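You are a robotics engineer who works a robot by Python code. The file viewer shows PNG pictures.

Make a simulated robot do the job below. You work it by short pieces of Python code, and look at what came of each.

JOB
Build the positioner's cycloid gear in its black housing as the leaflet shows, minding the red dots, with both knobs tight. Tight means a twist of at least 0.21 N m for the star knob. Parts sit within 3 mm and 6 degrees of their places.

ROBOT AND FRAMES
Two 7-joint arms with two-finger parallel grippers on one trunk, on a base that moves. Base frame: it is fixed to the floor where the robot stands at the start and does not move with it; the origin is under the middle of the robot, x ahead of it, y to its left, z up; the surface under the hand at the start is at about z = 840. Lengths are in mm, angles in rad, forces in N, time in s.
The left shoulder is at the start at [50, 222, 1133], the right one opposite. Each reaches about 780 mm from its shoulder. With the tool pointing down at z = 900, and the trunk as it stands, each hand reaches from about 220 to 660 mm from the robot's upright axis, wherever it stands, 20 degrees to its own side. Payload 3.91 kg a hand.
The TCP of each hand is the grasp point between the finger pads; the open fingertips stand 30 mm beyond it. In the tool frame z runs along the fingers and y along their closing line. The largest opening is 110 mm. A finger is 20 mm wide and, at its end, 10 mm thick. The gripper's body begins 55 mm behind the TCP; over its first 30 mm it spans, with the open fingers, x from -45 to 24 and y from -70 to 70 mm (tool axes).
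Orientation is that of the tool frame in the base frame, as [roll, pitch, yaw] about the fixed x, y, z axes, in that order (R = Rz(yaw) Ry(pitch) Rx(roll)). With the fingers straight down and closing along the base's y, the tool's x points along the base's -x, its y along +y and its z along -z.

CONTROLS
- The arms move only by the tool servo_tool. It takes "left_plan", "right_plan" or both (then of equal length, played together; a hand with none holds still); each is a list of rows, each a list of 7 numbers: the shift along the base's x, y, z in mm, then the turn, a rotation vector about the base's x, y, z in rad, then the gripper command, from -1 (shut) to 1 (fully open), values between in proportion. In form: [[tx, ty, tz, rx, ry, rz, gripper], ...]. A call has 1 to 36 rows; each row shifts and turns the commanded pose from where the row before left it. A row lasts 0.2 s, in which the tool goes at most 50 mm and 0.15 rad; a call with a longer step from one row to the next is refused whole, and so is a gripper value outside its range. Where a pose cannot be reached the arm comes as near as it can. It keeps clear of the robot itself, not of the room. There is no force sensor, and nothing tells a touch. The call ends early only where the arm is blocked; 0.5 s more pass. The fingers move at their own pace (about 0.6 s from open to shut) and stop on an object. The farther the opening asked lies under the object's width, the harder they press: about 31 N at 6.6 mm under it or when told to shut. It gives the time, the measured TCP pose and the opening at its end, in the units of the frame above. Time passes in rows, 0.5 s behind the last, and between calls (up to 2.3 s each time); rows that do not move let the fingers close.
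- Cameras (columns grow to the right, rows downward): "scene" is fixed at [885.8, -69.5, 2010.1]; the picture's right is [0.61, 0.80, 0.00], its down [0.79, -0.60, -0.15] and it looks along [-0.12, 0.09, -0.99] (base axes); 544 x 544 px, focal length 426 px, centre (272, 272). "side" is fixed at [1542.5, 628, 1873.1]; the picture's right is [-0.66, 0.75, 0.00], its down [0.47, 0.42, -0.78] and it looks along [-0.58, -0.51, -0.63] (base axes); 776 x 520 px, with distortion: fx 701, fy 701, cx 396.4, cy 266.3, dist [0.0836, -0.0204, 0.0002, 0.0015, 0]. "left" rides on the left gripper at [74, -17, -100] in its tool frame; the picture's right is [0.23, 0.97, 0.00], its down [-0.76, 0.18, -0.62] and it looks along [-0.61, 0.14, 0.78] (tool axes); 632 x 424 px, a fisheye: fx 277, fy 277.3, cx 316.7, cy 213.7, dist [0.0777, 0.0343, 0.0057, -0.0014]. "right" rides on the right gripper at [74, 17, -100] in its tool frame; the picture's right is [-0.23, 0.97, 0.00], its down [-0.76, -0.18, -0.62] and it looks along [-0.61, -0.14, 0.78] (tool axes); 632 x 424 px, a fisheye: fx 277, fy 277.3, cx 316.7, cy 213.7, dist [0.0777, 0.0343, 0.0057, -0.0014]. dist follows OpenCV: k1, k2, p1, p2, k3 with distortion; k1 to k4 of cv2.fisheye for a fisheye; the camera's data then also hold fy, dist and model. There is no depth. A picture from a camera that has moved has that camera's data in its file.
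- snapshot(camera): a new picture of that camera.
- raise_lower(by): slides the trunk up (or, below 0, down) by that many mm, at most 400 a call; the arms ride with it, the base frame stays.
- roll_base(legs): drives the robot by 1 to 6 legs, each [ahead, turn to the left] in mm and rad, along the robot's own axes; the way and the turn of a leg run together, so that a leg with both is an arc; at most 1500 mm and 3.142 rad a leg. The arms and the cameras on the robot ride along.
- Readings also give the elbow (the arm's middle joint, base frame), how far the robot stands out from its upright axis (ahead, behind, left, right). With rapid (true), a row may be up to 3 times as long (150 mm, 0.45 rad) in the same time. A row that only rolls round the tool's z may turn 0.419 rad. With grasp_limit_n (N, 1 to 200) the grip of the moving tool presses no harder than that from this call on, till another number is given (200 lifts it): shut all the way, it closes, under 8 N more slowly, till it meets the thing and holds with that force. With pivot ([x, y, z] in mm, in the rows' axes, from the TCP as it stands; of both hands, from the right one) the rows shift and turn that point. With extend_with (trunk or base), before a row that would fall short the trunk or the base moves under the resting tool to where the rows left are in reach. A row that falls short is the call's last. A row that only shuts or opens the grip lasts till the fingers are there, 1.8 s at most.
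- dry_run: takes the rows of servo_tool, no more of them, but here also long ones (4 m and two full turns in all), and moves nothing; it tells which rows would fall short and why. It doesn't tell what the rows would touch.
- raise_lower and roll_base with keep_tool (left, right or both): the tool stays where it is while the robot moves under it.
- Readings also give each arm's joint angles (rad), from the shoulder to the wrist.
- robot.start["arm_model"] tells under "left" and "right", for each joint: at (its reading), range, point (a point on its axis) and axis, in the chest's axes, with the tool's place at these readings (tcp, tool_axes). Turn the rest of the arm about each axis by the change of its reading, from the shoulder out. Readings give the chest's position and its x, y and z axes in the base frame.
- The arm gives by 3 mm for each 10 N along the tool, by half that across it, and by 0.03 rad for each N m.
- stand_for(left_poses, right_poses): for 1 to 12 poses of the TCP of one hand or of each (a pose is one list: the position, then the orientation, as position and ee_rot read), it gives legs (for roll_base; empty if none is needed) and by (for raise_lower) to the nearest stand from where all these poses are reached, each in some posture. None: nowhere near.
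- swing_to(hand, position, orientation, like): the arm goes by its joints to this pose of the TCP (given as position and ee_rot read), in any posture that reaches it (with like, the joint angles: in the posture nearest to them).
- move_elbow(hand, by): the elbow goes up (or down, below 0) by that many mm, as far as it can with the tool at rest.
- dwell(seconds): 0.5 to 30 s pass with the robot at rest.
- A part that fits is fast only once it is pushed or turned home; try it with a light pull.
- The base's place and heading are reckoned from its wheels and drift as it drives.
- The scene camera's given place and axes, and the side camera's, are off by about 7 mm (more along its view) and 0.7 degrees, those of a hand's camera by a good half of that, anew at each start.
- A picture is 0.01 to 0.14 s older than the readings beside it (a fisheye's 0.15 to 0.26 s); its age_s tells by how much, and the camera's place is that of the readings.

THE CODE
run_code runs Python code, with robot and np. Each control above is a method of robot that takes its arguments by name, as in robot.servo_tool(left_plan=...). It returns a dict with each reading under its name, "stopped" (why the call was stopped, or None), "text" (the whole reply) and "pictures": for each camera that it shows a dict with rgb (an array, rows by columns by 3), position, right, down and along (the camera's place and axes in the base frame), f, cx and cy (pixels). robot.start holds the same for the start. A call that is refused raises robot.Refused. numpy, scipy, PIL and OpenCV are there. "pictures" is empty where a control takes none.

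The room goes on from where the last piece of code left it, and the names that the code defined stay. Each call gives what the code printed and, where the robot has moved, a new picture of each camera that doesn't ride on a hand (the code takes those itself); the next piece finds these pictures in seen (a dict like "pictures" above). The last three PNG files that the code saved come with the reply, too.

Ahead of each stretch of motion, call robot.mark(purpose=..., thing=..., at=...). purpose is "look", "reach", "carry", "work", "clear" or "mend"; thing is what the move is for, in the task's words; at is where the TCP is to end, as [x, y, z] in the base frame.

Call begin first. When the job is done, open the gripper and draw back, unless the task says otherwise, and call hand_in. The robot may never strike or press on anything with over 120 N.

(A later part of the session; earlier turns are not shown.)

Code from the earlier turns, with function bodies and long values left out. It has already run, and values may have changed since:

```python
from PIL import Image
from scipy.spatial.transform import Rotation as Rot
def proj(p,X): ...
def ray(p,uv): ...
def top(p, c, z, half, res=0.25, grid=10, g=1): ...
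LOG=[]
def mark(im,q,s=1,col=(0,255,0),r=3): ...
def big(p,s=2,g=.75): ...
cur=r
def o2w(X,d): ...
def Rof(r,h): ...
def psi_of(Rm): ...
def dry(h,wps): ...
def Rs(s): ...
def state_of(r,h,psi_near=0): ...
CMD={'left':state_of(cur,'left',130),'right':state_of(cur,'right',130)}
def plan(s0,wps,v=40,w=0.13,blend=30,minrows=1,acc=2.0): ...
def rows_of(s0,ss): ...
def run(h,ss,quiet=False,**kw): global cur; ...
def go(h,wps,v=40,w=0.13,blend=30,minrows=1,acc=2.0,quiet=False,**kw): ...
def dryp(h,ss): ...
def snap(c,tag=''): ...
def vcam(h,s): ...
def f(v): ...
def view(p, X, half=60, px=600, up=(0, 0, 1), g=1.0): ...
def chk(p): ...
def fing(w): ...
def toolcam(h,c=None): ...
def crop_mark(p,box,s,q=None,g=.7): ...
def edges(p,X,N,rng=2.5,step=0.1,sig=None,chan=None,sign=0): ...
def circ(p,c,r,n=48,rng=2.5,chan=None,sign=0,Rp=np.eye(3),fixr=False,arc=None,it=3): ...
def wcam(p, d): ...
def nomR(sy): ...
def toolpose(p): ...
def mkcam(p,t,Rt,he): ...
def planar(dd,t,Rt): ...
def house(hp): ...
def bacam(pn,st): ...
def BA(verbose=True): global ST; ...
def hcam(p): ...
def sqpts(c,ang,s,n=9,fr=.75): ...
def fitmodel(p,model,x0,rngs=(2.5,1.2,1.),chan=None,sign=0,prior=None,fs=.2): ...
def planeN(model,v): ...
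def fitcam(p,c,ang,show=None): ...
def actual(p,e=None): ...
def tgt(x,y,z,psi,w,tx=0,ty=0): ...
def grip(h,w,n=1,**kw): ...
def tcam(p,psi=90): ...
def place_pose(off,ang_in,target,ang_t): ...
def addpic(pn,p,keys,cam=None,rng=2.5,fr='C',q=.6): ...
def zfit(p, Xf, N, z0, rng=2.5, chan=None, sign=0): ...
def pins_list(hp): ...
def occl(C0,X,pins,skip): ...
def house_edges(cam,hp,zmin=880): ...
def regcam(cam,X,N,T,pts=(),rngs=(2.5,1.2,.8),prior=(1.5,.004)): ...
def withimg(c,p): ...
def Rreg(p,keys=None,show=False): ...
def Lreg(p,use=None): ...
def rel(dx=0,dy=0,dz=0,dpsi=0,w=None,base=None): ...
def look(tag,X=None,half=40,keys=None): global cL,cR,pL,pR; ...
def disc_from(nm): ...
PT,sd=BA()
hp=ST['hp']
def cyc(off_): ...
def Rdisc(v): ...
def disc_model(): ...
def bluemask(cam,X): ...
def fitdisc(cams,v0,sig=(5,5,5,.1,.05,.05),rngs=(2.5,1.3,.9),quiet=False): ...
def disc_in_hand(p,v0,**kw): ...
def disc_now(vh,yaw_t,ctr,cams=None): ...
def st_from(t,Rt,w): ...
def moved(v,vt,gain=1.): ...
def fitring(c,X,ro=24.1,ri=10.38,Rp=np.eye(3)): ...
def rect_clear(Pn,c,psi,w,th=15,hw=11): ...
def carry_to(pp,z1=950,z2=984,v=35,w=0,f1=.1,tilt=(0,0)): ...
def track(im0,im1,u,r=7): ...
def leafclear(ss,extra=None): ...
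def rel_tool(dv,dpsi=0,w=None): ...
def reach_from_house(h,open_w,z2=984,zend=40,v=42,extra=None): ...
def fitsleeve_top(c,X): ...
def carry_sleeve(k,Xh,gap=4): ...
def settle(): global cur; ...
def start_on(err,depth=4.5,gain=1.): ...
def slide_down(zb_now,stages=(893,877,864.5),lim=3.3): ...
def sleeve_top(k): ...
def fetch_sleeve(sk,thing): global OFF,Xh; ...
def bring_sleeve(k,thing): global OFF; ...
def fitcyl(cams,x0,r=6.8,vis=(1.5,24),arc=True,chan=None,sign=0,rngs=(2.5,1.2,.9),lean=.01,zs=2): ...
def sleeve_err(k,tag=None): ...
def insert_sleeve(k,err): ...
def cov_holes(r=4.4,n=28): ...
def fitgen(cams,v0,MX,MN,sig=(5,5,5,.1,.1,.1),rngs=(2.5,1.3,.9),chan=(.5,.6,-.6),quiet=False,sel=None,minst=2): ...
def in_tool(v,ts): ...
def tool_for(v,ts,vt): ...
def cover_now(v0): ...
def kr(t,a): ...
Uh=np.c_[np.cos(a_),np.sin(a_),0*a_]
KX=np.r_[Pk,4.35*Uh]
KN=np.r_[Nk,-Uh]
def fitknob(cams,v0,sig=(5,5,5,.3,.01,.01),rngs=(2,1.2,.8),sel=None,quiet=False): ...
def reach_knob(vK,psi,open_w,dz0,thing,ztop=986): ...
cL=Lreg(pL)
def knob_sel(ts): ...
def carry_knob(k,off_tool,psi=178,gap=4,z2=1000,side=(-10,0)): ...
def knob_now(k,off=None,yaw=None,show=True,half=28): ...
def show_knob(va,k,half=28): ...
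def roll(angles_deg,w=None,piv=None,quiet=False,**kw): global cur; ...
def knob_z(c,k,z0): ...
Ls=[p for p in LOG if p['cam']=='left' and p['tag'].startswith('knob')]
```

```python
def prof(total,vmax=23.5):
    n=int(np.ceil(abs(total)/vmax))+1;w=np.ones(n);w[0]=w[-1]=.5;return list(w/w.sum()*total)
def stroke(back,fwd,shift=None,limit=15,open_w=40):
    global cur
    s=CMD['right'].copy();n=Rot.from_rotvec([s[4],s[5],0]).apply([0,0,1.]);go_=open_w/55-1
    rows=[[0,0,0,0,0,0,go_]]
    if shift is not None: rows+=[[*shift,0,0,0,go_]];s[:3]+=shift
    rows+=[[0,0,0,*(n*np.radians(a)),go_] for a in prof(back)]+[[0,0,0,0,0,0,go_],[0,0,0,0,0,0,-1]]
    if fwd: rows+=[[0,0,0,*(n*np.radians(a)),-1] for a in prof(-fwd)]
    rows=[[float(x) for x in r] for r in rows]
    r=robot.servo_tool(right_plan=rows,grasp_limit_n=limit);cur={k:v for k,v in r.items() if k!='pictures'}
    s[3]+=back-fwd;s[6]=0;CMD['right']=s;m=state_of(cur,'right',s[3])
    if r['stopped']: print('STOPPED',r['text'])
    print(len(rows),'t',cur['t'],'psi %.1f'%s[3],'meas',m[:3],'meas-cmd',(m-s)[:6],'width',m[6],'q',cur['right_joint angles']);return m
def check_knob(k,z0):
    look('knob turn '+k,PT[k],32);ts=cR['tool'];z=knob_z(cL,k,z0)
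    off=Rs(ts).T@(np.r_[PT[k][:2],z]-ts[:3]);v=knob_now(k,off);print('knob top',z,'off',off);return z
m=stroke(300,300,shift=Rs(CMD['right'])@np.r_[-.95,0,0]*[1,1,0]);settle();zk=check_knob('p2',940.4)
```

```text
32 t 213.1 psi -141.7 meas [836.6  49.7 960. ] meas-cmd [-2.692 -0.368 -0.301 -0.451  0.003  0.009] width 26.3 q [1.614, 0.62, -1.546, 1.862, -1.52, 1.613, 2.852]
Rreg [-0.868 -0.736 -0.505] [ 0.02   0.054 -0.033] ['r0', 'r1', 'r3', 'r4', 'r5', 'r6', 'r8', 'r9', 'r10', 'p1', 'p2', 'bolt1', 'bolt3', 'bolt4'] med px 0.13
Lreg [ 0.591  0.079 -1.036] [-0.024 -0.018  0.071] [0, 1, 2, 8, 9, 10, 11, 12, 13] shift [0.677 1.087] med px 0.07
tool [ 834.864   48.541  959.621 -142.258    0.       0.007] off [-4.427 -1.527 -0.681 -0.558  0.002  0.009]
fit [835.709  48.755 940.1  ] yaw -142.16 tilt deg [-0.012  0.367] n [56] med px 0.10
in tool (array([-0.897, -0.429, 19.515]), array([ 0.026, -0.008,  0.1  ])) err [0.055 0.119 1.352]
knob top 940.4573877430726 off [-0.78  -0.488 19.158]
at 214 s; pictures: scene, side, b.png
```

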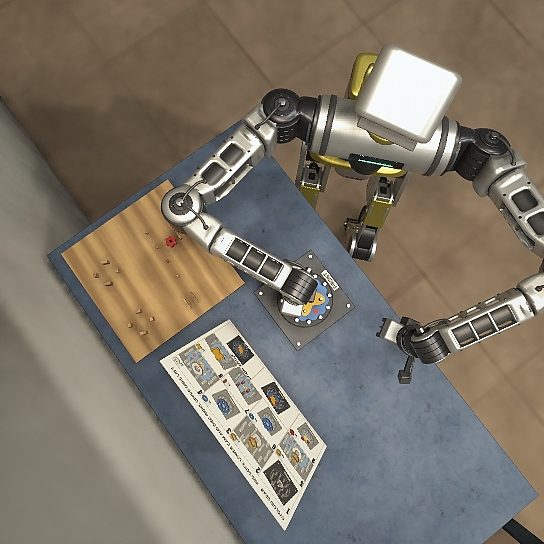

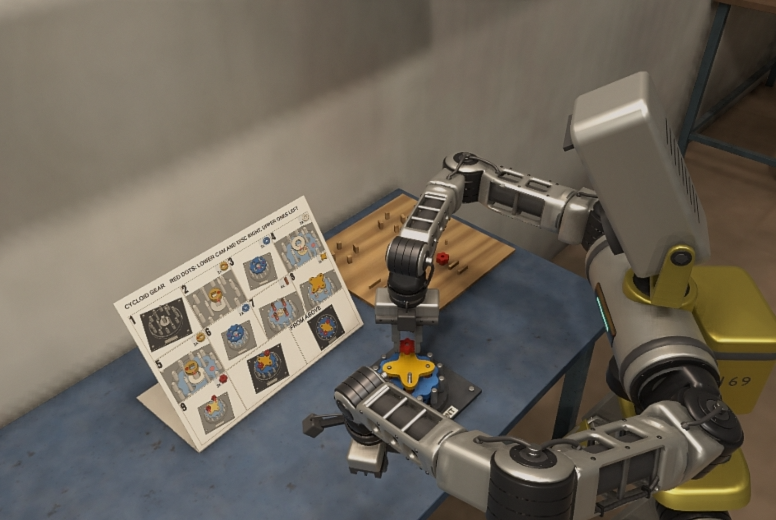

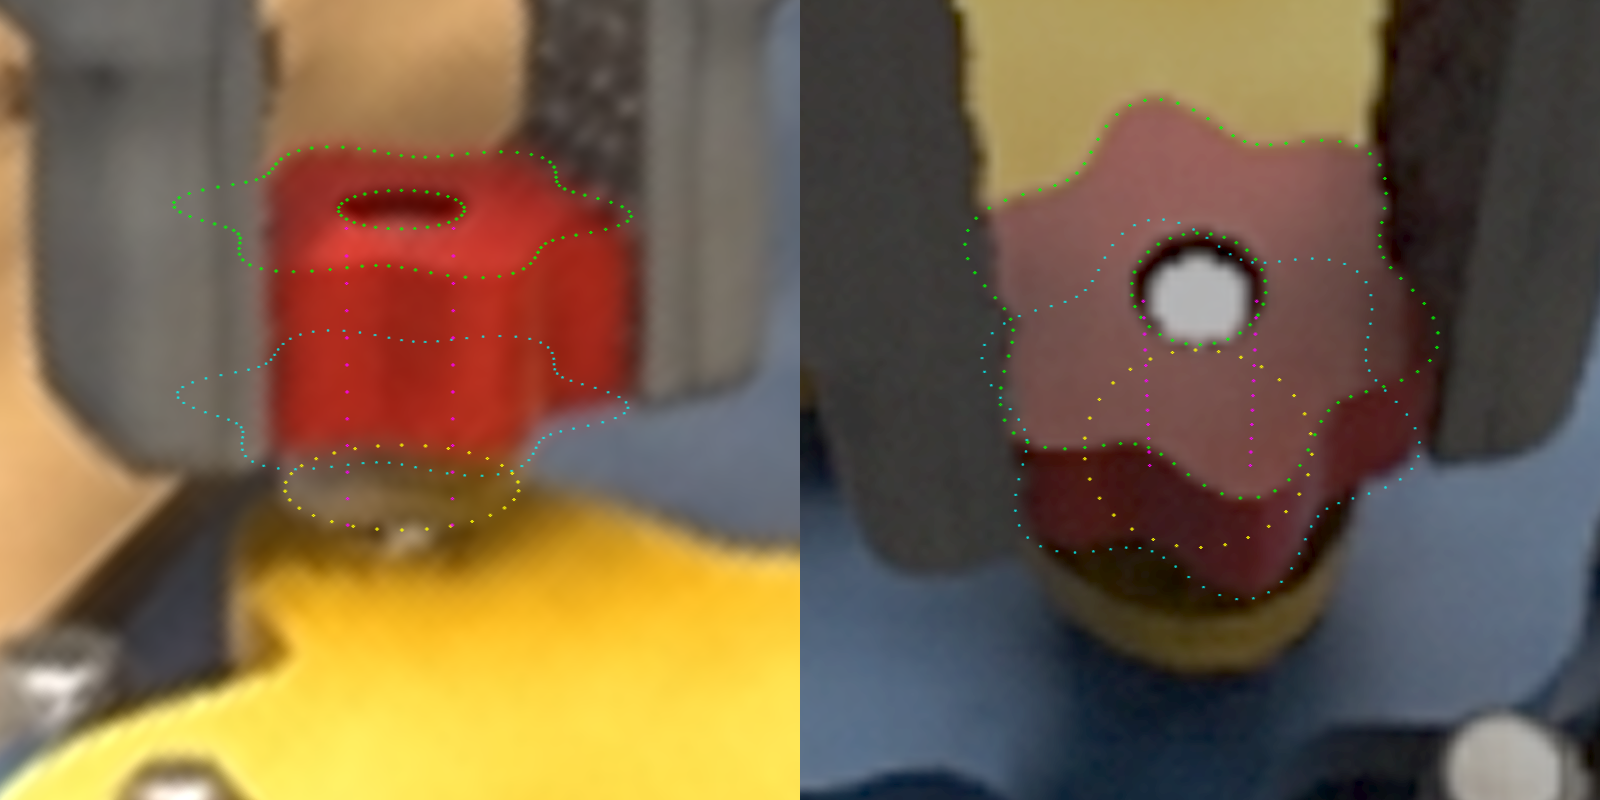

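```python
m=stroke(300,300);settle();zk=check_knob('p2',939.4)
if m[6]<27 and zk>939.: m=stroke(300,300,shift=np.r_[0,0,-1.]);settle();zk=check_knob('p2',938.4)
```

```text
31 t 221.6 psi -141.7 meas [836.9  49.8 959.7] meas-cmd [-2.392 -0.268 -0.601 -0.05   0.002  0.007] width 26.4 q [1.606, 0.62, -1.546, 1.862, -1.527, 1.609, 2.845]
Rreg [-0.766 -1.229 -0.431] [0.018 0.064 0.355] ['r0', 'r1', 'r3', 'r4', 'r5', 'r6', 'r7', 'r8', 'r9', 'r10', 'p1', 'p2', 'bolt1', 'bolt3', 'bolt4'] med px 0.11
Lreg [ 0.825  0.53  -1.311] [-0.047  0.03   0.138] [0, 1, 2, 8, 9, 10, 11, 12, 13] shift [0.838 1.122] med px 0.06
tool [ 835.04    48.683  959.39  -141.816    0.001    0.006] off [-4.252 -1.385 -0.912 -0.116  0.003  0.008]
fit [835.767  48.792 938.93 ] yaw -141.83 tilt deg [0.017 0.313] n [59] med px 0.10
in tool (array([-0.721, -0.446, 20.455]), array([ 0.023, -0.005, -0.013])) err [0.113 0.155 0.182]
knob top 939.7372869794373 off [-0.533 -0.495 19.648]
32 t 230.2 psi -141.7 meas [836.4  49.4 959.7] meas-cmd [-2.892 -0.668  0.399 -0.337  0.002  0.01 ] width 26.4 q [1.592, 0.616, -1.531, 1.862, -1.538, 1.621, 2.852]
Rreg [-0.397 -0.688 -0.024] [-0.007 -0.006 -0.028] ['r0', 'r1', 'r3', 'r4', 'r5', 'r6', 'r8', 'r9', 'r10', 'p1', 'p2', 'bolt1', 'bolt3', 'bolt4'] med px 0.11
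Lreg [ 0.716  0.578 -1.354] [-0.054  0.032  0.128] [0, 1, 2, 8, 9, 10, 11, 12, 13] shift [0.845 1.069] med px 0.04
tool [ 835.536   49.009  959.691 -142.033   -0.001    0.008] off [-3.755 -1.059  0.39  -0.333  0.001  0.01 ]
fit [834.807  48.331 940.037] yaw -141.90 tilt deg [-0.036  0.398] n [60] med px 0.10
in tool (array([ 0.864, -0.163, 19.659]), array([0.01 , 0.037, 0.129])) err [-0.847 -0.305  1.289]
knob top 938.9570644254668 off [ 0.002 -0.448 20.733]
at 231 s; pictures: scene, side, b.png
```

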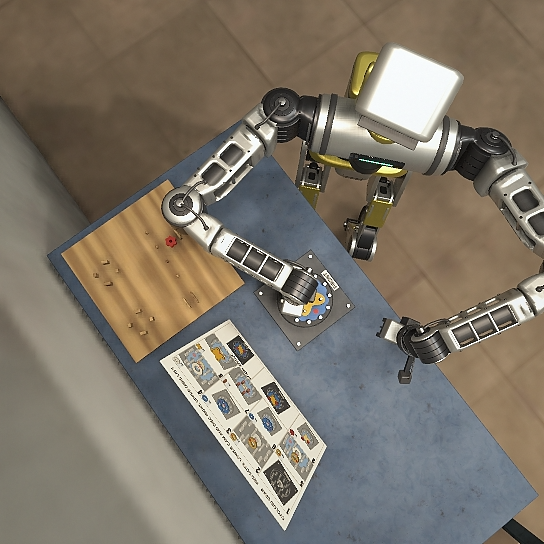

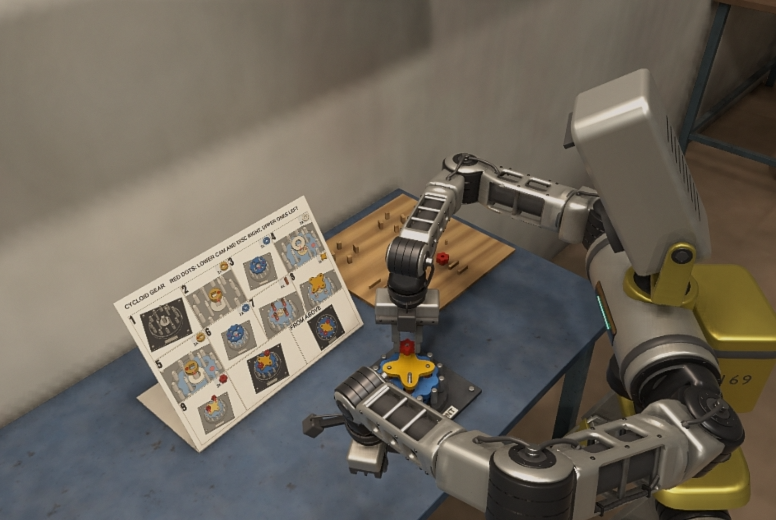

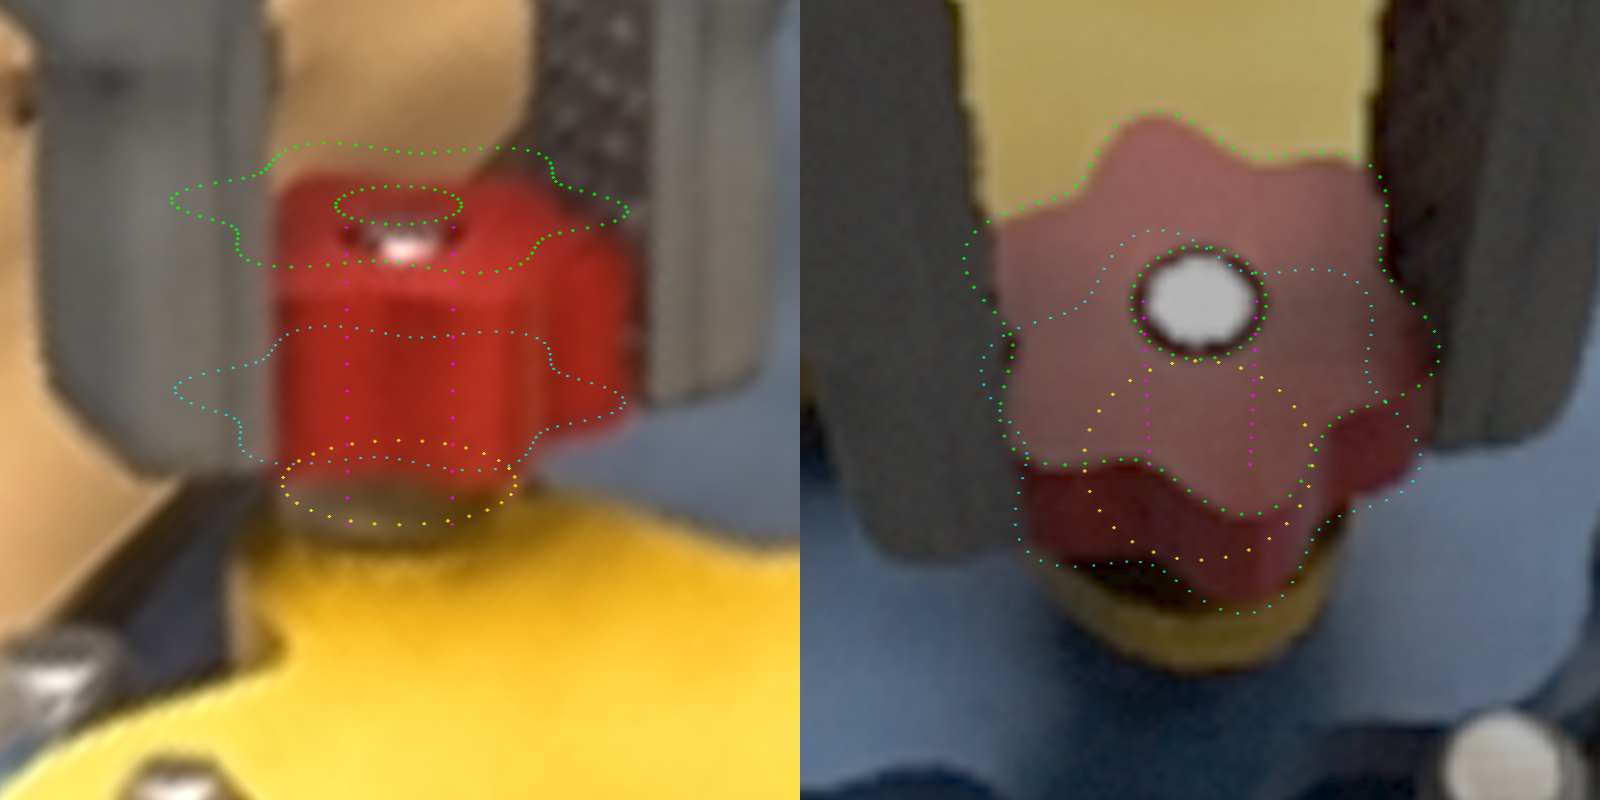

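```python
def knob_fit2(cR,cL,k,z0,yaw0=None,quiet=False):
    ts=cR['tool'];v0=np.r_[PT[k][:2]+[.1,.13],z0,np.radians(ts[3] if yaw0 is None else yaw0),0,0]
    def sel(c,X,N):
        q=(X-ts[:3])@Rs(ts);ok=np.abs(q[:,1]+.4)<11.5
        dv=X-c['position'];return ok&(np.sum(dv[:,:2]*N[:,:2],1)/np.linalg.norm(dv[:,:2],axis=1)>(-.1 if c is cR else .6))
    return [fitgen([c],v0,KX[:90],KN[:90],sig=(.003,.003,5,.3,1e-4,1e-4),rngs=(2.,1.2,.8),chan=(-1,1.6,.3),sel=sel,quiet=quiet) for c in (cR,cL)]
import io,contextlib
idx=[i for i,p in enumerate(LOG) if p['cam']=='right' and p['tag'] in('knob stop p2','knob turn p2')]
for i,z in zip(idx,(942.5,942.1,941.4,940.4,939.3,938.3)):
    with contextlib.redirect_stdout(io.StringIO()): a_=Rreg(LOG[i]);b_=Lreg(LOG[i+1])
    r_=knob_fit2(a_,b_,'p2',z,quiet=True);print(i,r_[0][2].round(2),r_[1][2].round(2),(np.degrees(r_[0][3])-a_['tool'][3]).round(2))
im,v_=view(cL,np.r_[PT['p2'][:2],919],14,900);
for z in (916.6,917.6):
    mark(im,proj(v_,np.r_[PT['p2'][:2],z]+8.25*Uh),r=1,col=(255,255,0) if z>917 else (0,255,0))
Image.fromarray(im).save('a.png')
```

```text
118 942.27 942.39 -0.69
120 942.52 941.9 0.18
122 941.17 941.22 0.18
124 940.08 940.23 -0.04
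126 939.05 939.17 -0.14
128 937.96 938.21 -0.13
at 231 s; pictures: a.png
```

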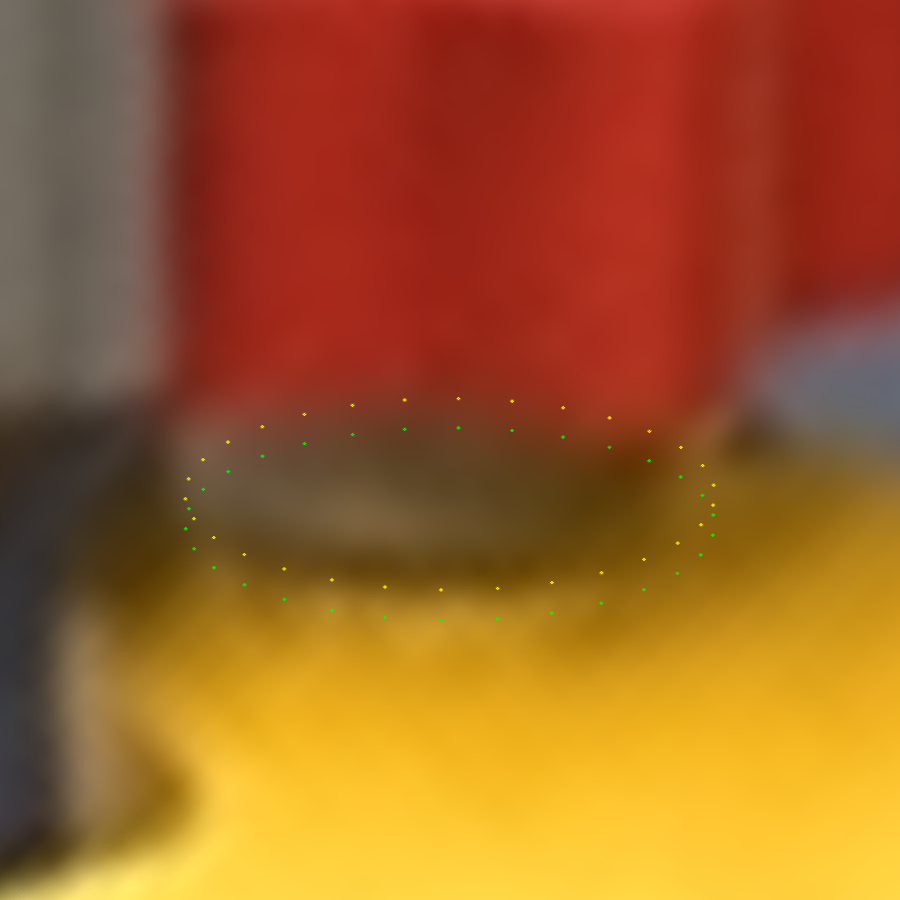

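```python
m=stroke(300,180)
def firm(m): return m[6]>27.0 or (m[3]-CMD['right'][3])>.55
while not firm(m) and CMD['right'][3]>-140:
    m=roll([-10,-10,-10])
settle();look('knob turn p2',PT['p2']-[0,0,8],28);r_=knob_fit2(cR,cL,'p2',937.3);print(np.degrees(r_[0][3])-cR['tool'][3]);show_knob(r_[0],'p2')
```

```text
26 t 237.3 psi -21.7 meas [835.4  49.2 960.2] meas-cmd [-3.892 -0.868  0.899 -0.645 -0.002  0.004] width 26.3 q [1.588, 0.621, -1.522, 1.868, -1.541, 1.625, 0.764]
t 238.3 psi -51.7 meas [835.5  49.3 960.1] meas-cmd [-3.792 -0.768  0.799 -0.153  0.001  0.005] width 26.3 q [1.585, 0.62, -1.52, 1.866, -1.543, 1.627, 1.279]
t 239.2 psi -81.7 meas [835.7  49.3 960. ] meas-cmd [-3.592 -0.768  0.699  0.225  0.001  0.007] width 26.4 q [1.583, 0.62, -1.517, 1.866, -1.543, 1.628, 1.796]
t 240.3 psi -111.7 meas [835.4  50.4 960.7] meas-cmd [-3.892  0.332  1.399  0.202  0.004  0.003] width 29.7 q [1.607, 0.621, -1.539, 1.866, -1.525, 1.613, 2.318]
Rreg [-0.434 -1.541 -0.35 ] [ 0.005  0.052 -0.015] ['r2', 'r3', 'r5', 'r6', 'r7', 'r8', 'r9', 'r10', 'r11', 'p2', 'bolt1', 'bolt3'] med px 0.08
Lreg [ 0.825  0.54  -1.212] [-0.028  0.017  0.13 ] [0, 1, 2, 7, 8, 9, 10, 11, 12, 13, 15] shift [1.02  1.041] med px 0.05
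tool [ 835.326   49.147  960.616 -111.516    0.001    0.002] off [-3.965 -0.921  1.315  0.184  0.003  0.004]
fit [835.754  48.766 937.297] yaw -93.02 tilt deg [0. 0.] n [30] med px 0.07
fit [835.754  48.766 936.796] yaw -112.01 tilt deg [ 0. -0.] n [4] med px 0.01
18.4946822337523
at 241 s; pictures: scene, side, b.png
```

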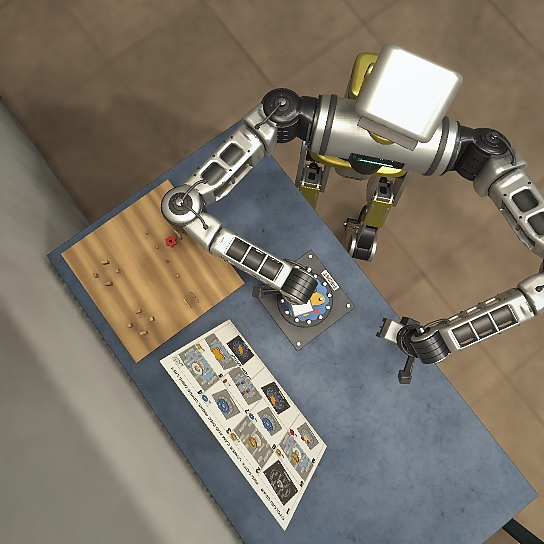

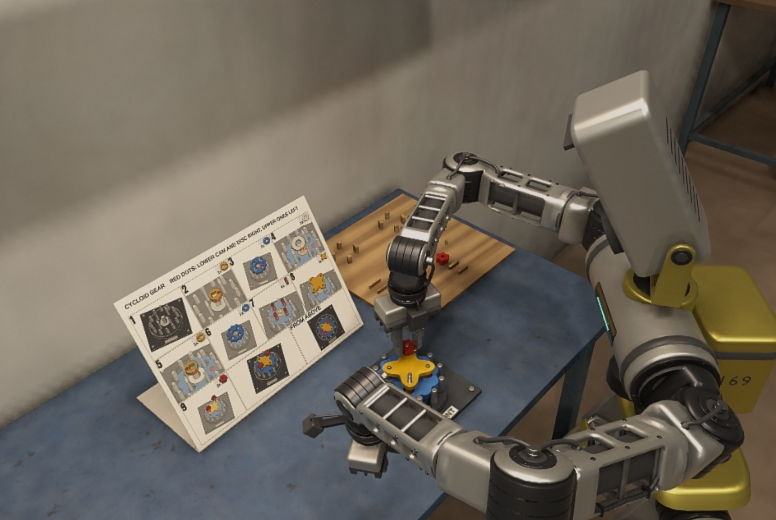

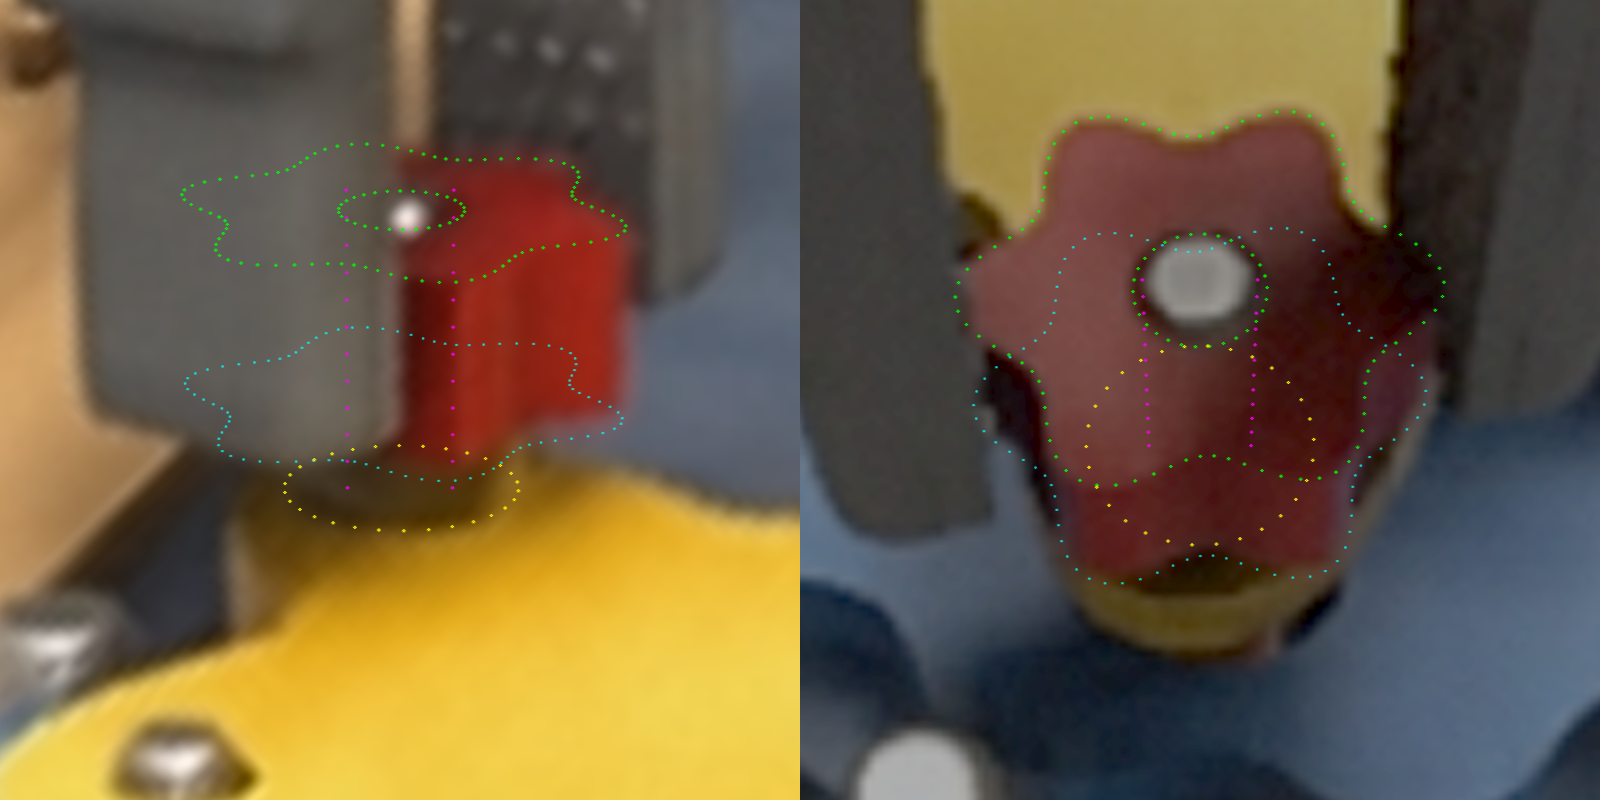

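```python
robot.mark(purpose='work',thing='tighten the first star knob',at=[835.7,48.6,960.])
m=stroke(19,0,limit=28,open_w=37)
def kyaw(k,z,y0):
    global pR,cR
    pR=snap('right','snug '+k)
    with contextlib.redirect_stdout(io.StringIO()): cR=Rreg(pR)
    v=knob_fit2(cR,cL,k,z,yaw0=y0,quiet=True)[0];print('   knob yaw %.2f z %.2f tool %.2f cmd %.2f'%(np.degrees(v[3]),v[2],cR['tool'][3],CMD['right'][3]));return np.degrees(v[3])
y=kyaw('p2',937.3,-93)
for i in range(3):
    m=roll([-2,-2]);y=kyaw('p2',937.3,y-1)
    if m[6]>27.2 or m[3]-CMD['right'][3]>.9:break
```

```text
5 t 243.6 psi -92.7 meas [835.9  50.3 960.8] meas-cmd [-3.392  0.232  1.499 -0.291  0.004  0.004] width 26.0 q [1.599, 0.621, -1.531, 1.866, -1.531, 1.62, 1.993]
   knob yaw -92.15 z 937.22 tool -93.02 cmd -92.70
t 244.4 psi -96.7 meas [835.9  50.3 960.8] meas-cmd [-3.392  0.232  1.499  0.959  0.002  0.002] width 26.0 q [1.599, 0.621, -1.531, 1.868, -1.532, 1.62, 2.044]
   knob yaw -93.67 z 937.23 tool -95.28 cmd -96.70
at 244 s; pictures: scene, side
```

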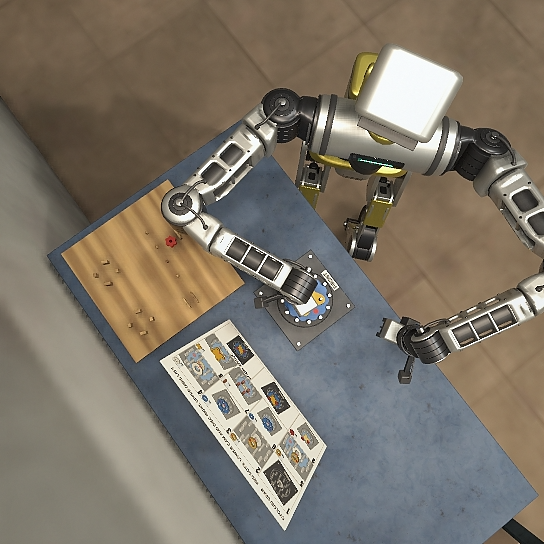

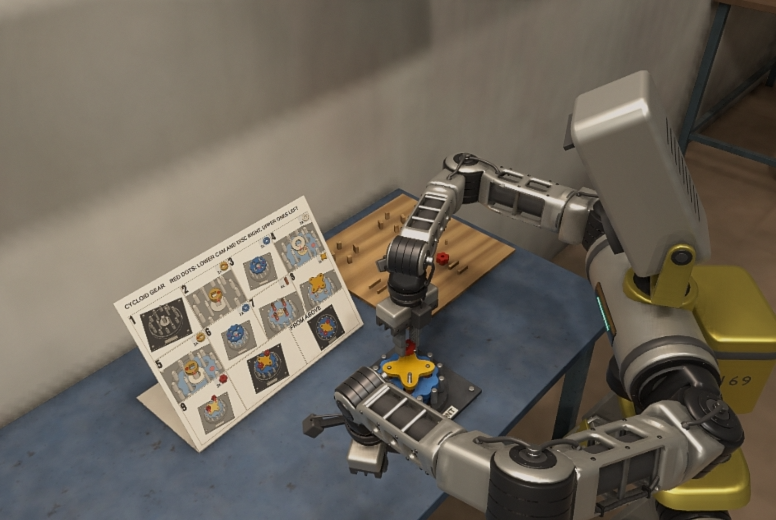

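```python
ims=[]
for z in (851,855,859):
    row=[top(hcam(LOG[i]),[505,-85],z,30,.12) for i in (97,91,22)];ims.append(np.hstack(row))
Image.fromarray(np.vstack(ims)).save('a.png')
```

```text
at 244 s; pictures: a.png
```

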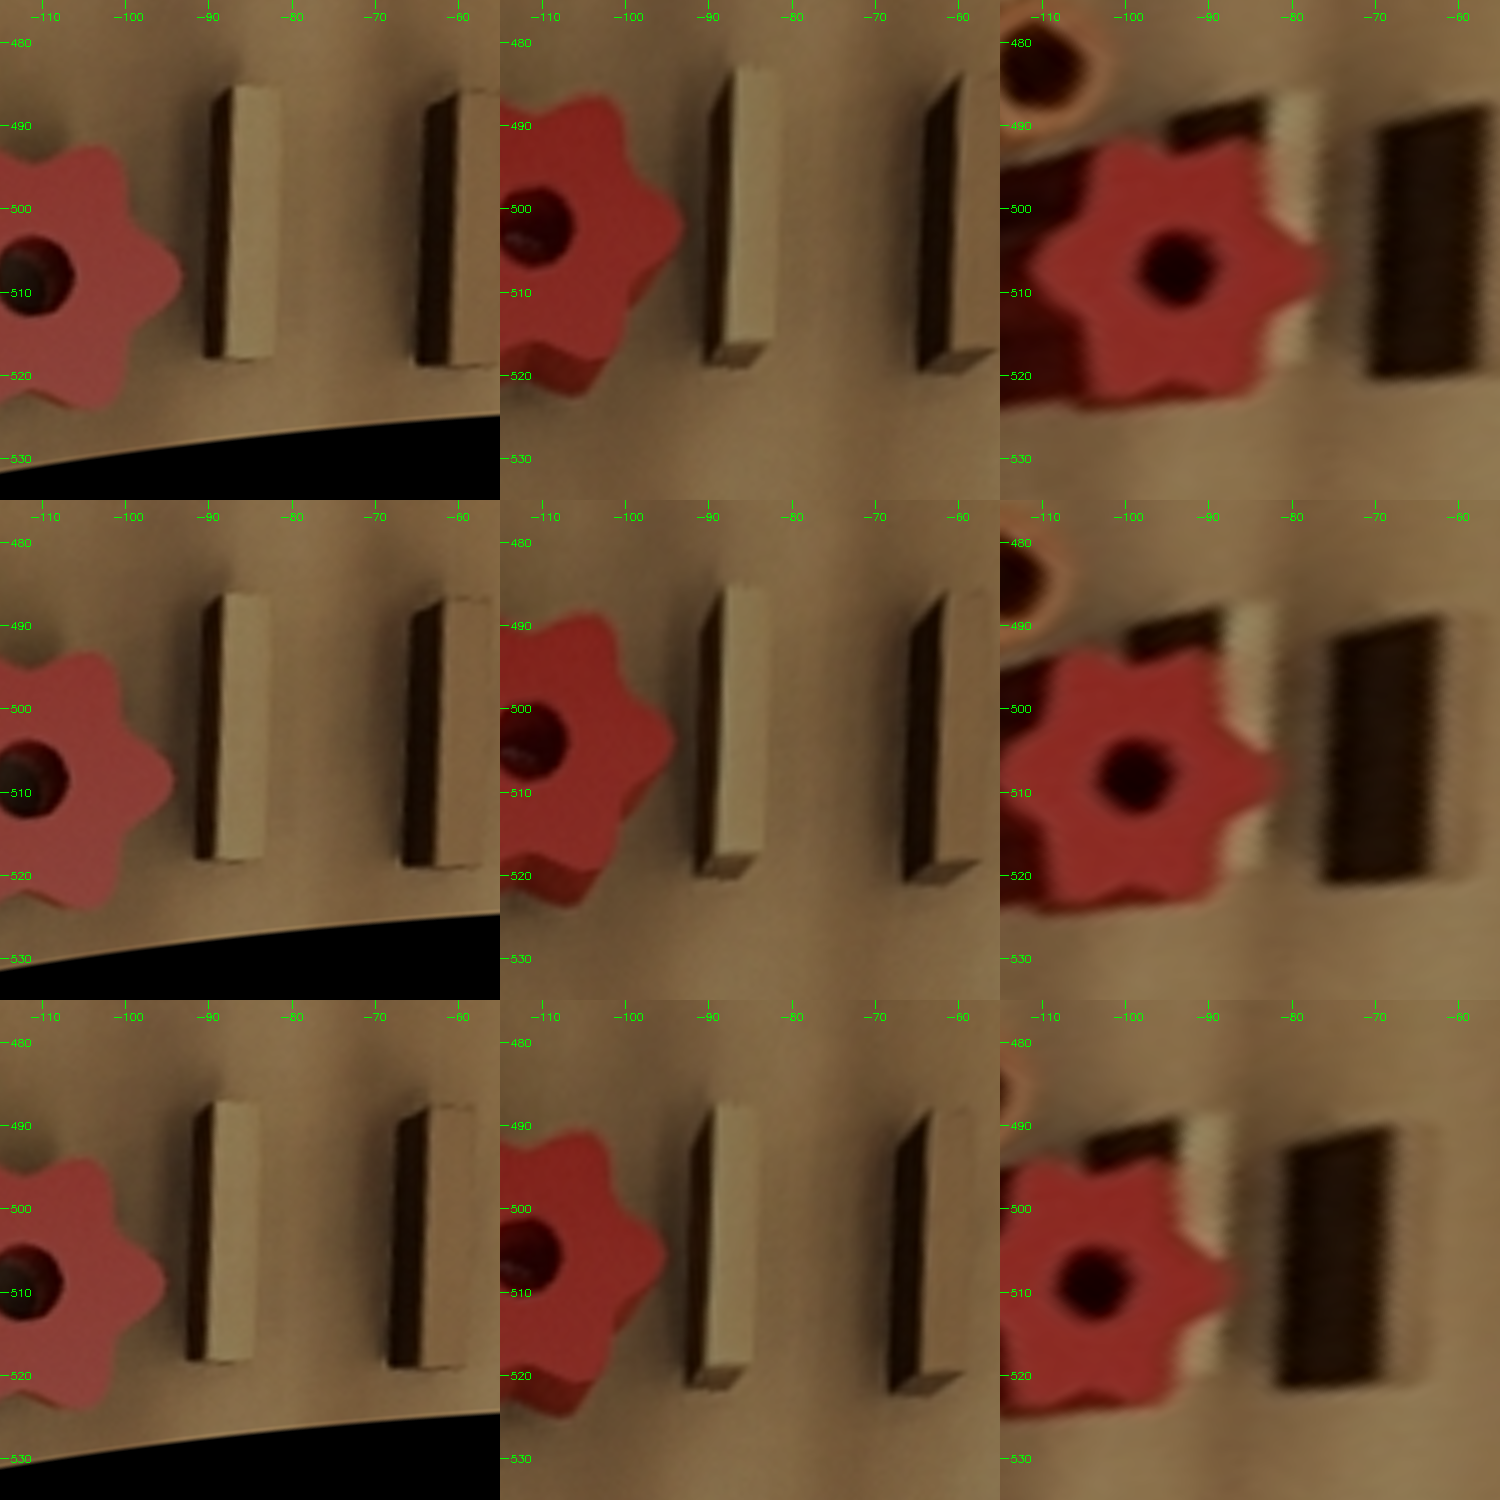

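```python
OFF=np.array([-3.2,-.3,.8,-.3,0,0])
h=tgt(509.8,-113.4,868.3+21.3,89.8,44)
a=CMD['right'].copy();o1=rel(w=42)
w1=o1.copy();w1[2]=992;w1[4:6]=0;w1[3]+=28
wm=w1+(h-w1)*.4;wm[2]=990
w2=h.copy();w2[2]+=35
ss=plan(o1,[w1,wm,w2,h],blend=[8,60,22],v=36,w=.143,acc=1.5)
k=np.where(np.linalg.norm(ss[:,:2]-h[:2],axis=1)<30)[0][0]
ss=np.r_[[o1],ss[:k],plan(ss[k-1],[w2,h],blend=22,v=20,w=.14,acc=1.0)]
t=dryp('right',ss);print(len(ss),t,leafclear(ss));print(ss.round(1));assert 'every row' in t and leafclear(ss)>25
robot.mark(purpose='reach',thing='second star knob',at=[509.8,-113.4,889.6])
run('right',ss,grasp_limit_n=200);settle()
R27=snap('right','at knob1');a27=actual(R27);c=hcam(R27)
v27=fitknob([c],np.r_[509.8,-113.4,868.3,np.radians(89.8),0,0],rngs=(3,1.5,.8),sig=(5,5,.3,.3,.004,.004));print(a27,in_tool(v27,a27))
im=big(R27).copy();mark(im,proj(c,v27[:3]+KX@Rdisc(v27).T),2,r=.6);Image.fromarray(im).save('a.png')
pL=snap('left','knob p2 on');cL=Lreg(pL);Image.fromarray(view(cL,[hp[0],hp[1],915],60,1000)[0]).save('b.png')
```

```text
28 every row is in reach 125.60661050652375
[[ 839.3   50.1  959.3  -96.7   -0.    -0.    42. ]
 [ 839.3   50.1  962.5  -94.    -0.    -0.    42. ]
 [ 839.3   50.1  971.2  -86.5   -0.    -0.    42. ]
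 [ 839.3   50.1  980.8  -78.3   -0.    -0.    42. ]
 [ 837.9   49.4  989.5  -70.2   -0.    -0.    42. ]
 [ 825.5   43.2  991.8  -62.     0.     0.    42.1]
 [ 808.8   34.8  991.5  -53.8    0.     0.    42.2]
 [ 792.    26.4  991.3  -45.7    0.     0.    42.3]
 [ 775.2   18.   991.   -37.5    0.     0.    42.4]
 [ 758.4    9.6  990.7  -29.3    0.     0.    42.5]
 [ 741.7    1.2  989.9  -21.2    0.     0.    42.6]
 [ 724.9   -7.1  988.2  -13.     0.     0.    42.7]
 [ 708.1  -15.5  985.6   -4.9    0.     0.    42.8]
 [ 691.3  -23.9  982.2    3.3    0.     0.    42.9]
 [ 674.6  -32.3  977.9   11.5    0.     0.    43. ]
 [ 657.8  -40.7  972.7   19.6    0.     0.    43.1]
 [ 641.   -49.1  967.1   27.8    0.     0.    43.2]
 [ 624.2  -57.5  961.4   36.     0.     0.    43.3]
 [ 607.4  -65.9  955.7   44.1    0.     0.    43.4]
 [ 590.7  -74.3  950.1   52.3    0.     0.    43.5]
 [ 573.9  -82.6  944.4   60.5    0.     0.    43.6]
 [ 557.1  -91.   938.7   68.6    0.     0.    43.7]
 [ 540.3  -99.4  933.    76.8    0.     0.    43.8]
 [ 534.  -102.6  930.9   79.9    0.     0.    43.9]
 [ 521.7 -108.7  924.5   85.8    0.     0.    43.9]
 [ 514.2 -112.5  911.8   89.5    0.     0.    44. ]
 [ 513.  -113.1  896.5   90.1    0.     0.    44. ]
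 [ 513.  -113.1  888.8   90.1    0.     0.    44. ]]
t 250.6 cmd [ 513.  -113.1  888.8   90.1    0.     0.    44. ] 
   meas-cmd [-4.5   -0.8   -0.2   -0.26   0.003 -0.003] width 43.1 q [1.323, 1.641, -1.496, 1.888, -1.607, 1.401, -2.192] chest [656.9, 440.6, 1127.3]
fit [ 510.233 -113.98   868.361] yaw 89.83 tilt deg [-0.065  0.044] n [93] med px 0.13
[ 509.226 -113.212  889.367   89.841    0.001   -0.003] (array([-0.779,  0.955, 21.008]), array([ 0.19 ,  0.102, -0.011]))
Lreg [ 0.861  0.492 -1.155] [-0.029  0.022  0.108] [0, 1, 2, 8, 10, 11, 12, 13] shift [0.884 1.028] med px 0.08
at 251 s; pictures: scene, side, a.png, b.png
```

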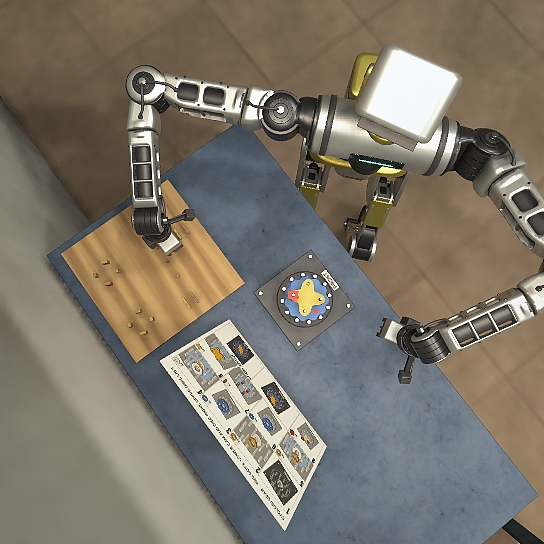

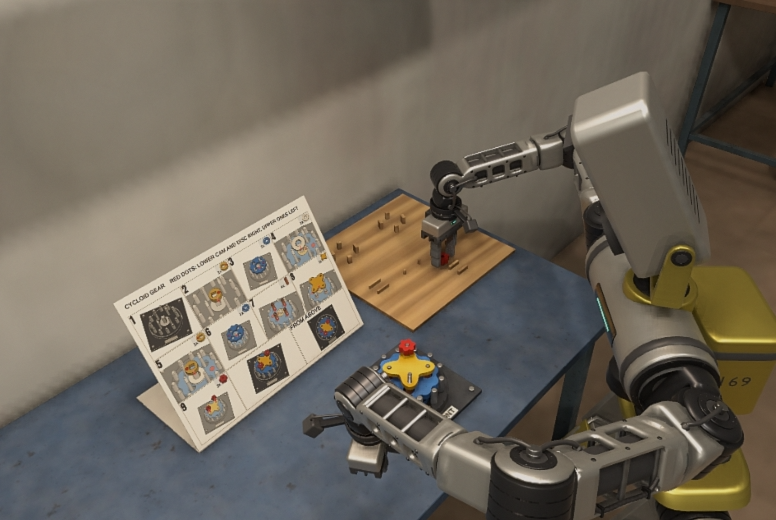

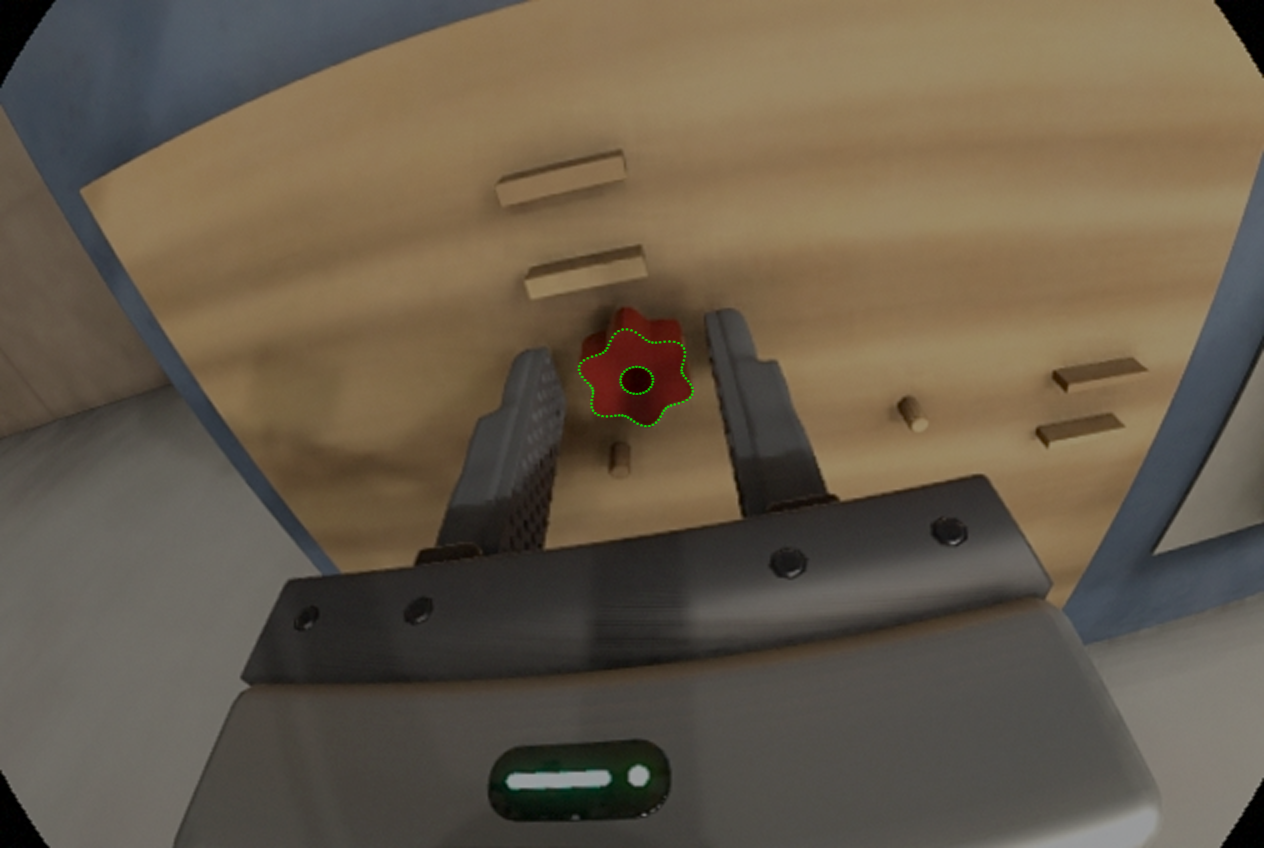

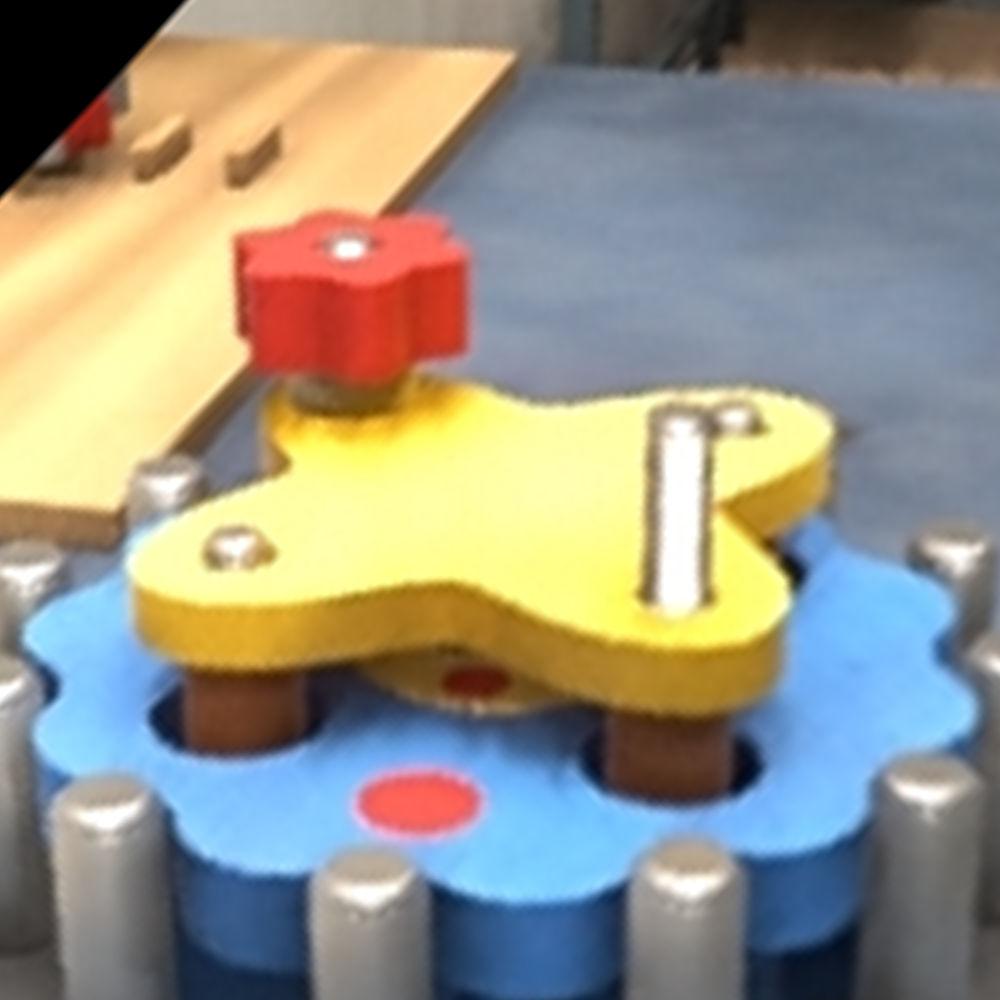

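```python
g=rel(1.2,0,0,w=36);e=rel(w=0,base=g)
m=run('right',[g,e]);assert 25<m[6]<28,m
R28=snap('right','grip knob1');a28=actual(R28)
v28=fitknob([hcam(R28)],v27,rngs=(2.,1.2,.8),sel=knob_sel(a28),sig=(5,5,.3,.3,.004,.004));offK=in_tool(v28,a28)[0];print(offK)
assert np.abs(offK-[-.8,-.45,21]).max()<2
offK[1]=-.45
OFF=np.array([-2.8,-.3,.6,-.4,.002,0])
ss,T=carry_knob('p0',offK,psi=160,gap=3.5,side=(0,0))
t=dryp('right',ss);print(len(ss),t,leafclear(ss));print(ss.round(1));assert 'every row' in t and leafclear(ss)>25
robot.mark(purpose='carry',thing='second star knob onto its threaded pin',at=[float(T[0]),float(T[1]),963.])
m=run('right',ss);settle()
look('knob hover p0',PT['p0']+[0,0,8],32);vk=knob_now('p0',offK)
```

```text
t 251.8 cmd [ 514.2 -113.1  888.8   90.1    0.     0.     0. ] 
   meas-cmd [-3.6   -0.9    0.6   -0.26   0.001 -0.003] width 26.2 q [1.323, 1.637, -1.494, 1.89, -1.607, 1.401, -2.187] chest [657.0, 440.6, 1127.3]
fit [ 509.702 -114.371  868.256] yaw 90.01 tilt deg [-0.015  0.026] n [59] med px 0.13
[-0.686 -0.316 20.715]
19 every row is in reach 147.15870549203314
[[ 514.2 -113.1  895.1   90.1    0.     0.     0. ]
 [ 514.5 -112.9  914.    90.2   -0.     0.     0. ]
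 [ 528.8 -104.9  937.4   92.8   -0.     0.     0. ]
 [ 555.3  -90.   945.9   97.8   -0.     0.     0. ]
 [ 581.9  -75.   953.7  102.8   -0.     0.     0. ]
 [ 608.5  -60.   961.5  107.8   -0.     0.     0. ]
 [ 635.2  -45.   969.3  112.7   -0.     0.     0. ]
 [ 661.8  -30.   977.2  117.7   -0.     0.     0. ]
 [ 688.5  -15.1  985.   122.7   -0.     0.     0. ]
 [ 715.3    0.   991.8  127.7   -0.     0.     0. ]
 [ 742.5   15.3  996.6  132.8   -0.     0.     0. ]
 [ 769.9   30.7  999.3  137.9   -0.     0.     0. ]
 [ 797.4   46.2 1000.   143.1   -0.     0.     0. ]
 [ 824.9   61.7 1000.   148.2   -0.     0.     0. ]
 [ 852.4   77.1 1000.   153.4   -0.     0.     0. ]
 [ 860.4   81.7 1000.   154.9   -0.     0.     0. ]
 [ 876.4   90.7 1000.   157.9   -0.     0.     0. ]
 [ 889.4   98.   992.5  160.3   -0.     0.     0. ]
 [ 889.9   98.3  983.3  160.4   -0.     0.     0. ]]
t 256.0 cmd [889.891  98.267 983.315 160.4    -0.002   0.      0.   ] 
   meas-cmd [-5.391 -0.067 -0.915 -0.602  0.009 -0.004] width 26.2 q [1.534, 0.4, -1.401, 1.773, -1.569, 1.723, -2.293] chest [656.2, 439.5, 1135.4]
Rreg [-0.674 -0.12  -0.272] [ 0.039  0.012 -0.063] ['r2', 'r3', 'r4', 'r5', 'r6', 'r7', 'r9', 'r10', 'p1', 'p2', 'p3', 'bolt2', 'bolt4'] med px 0.10
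Lreg [ 0.628  0.067 -0.898] [ 0.038 -0.021  0.096] [0, 1, 2, 8, 10, 11, 12, 13, 15] shift [0.53  1.054] med px 0.04
tool [884.34   98.97  982.937 159.791   0.008  -0.002] off [-5.551  0.704 -0.378 -0.609  0.01  -0.002]
fit [885.112  98.346 961.717] yaw 159.81 tilt deg [ 0.446 -0.135] n [84] med px 0.10
in tool (array([-0.955, -0.491, 21.217]), array([-0.001,  0.013,  0.016])) err [-2.47   1.037 22.969]
at 257 s; pictures: scene, side, b.png
```

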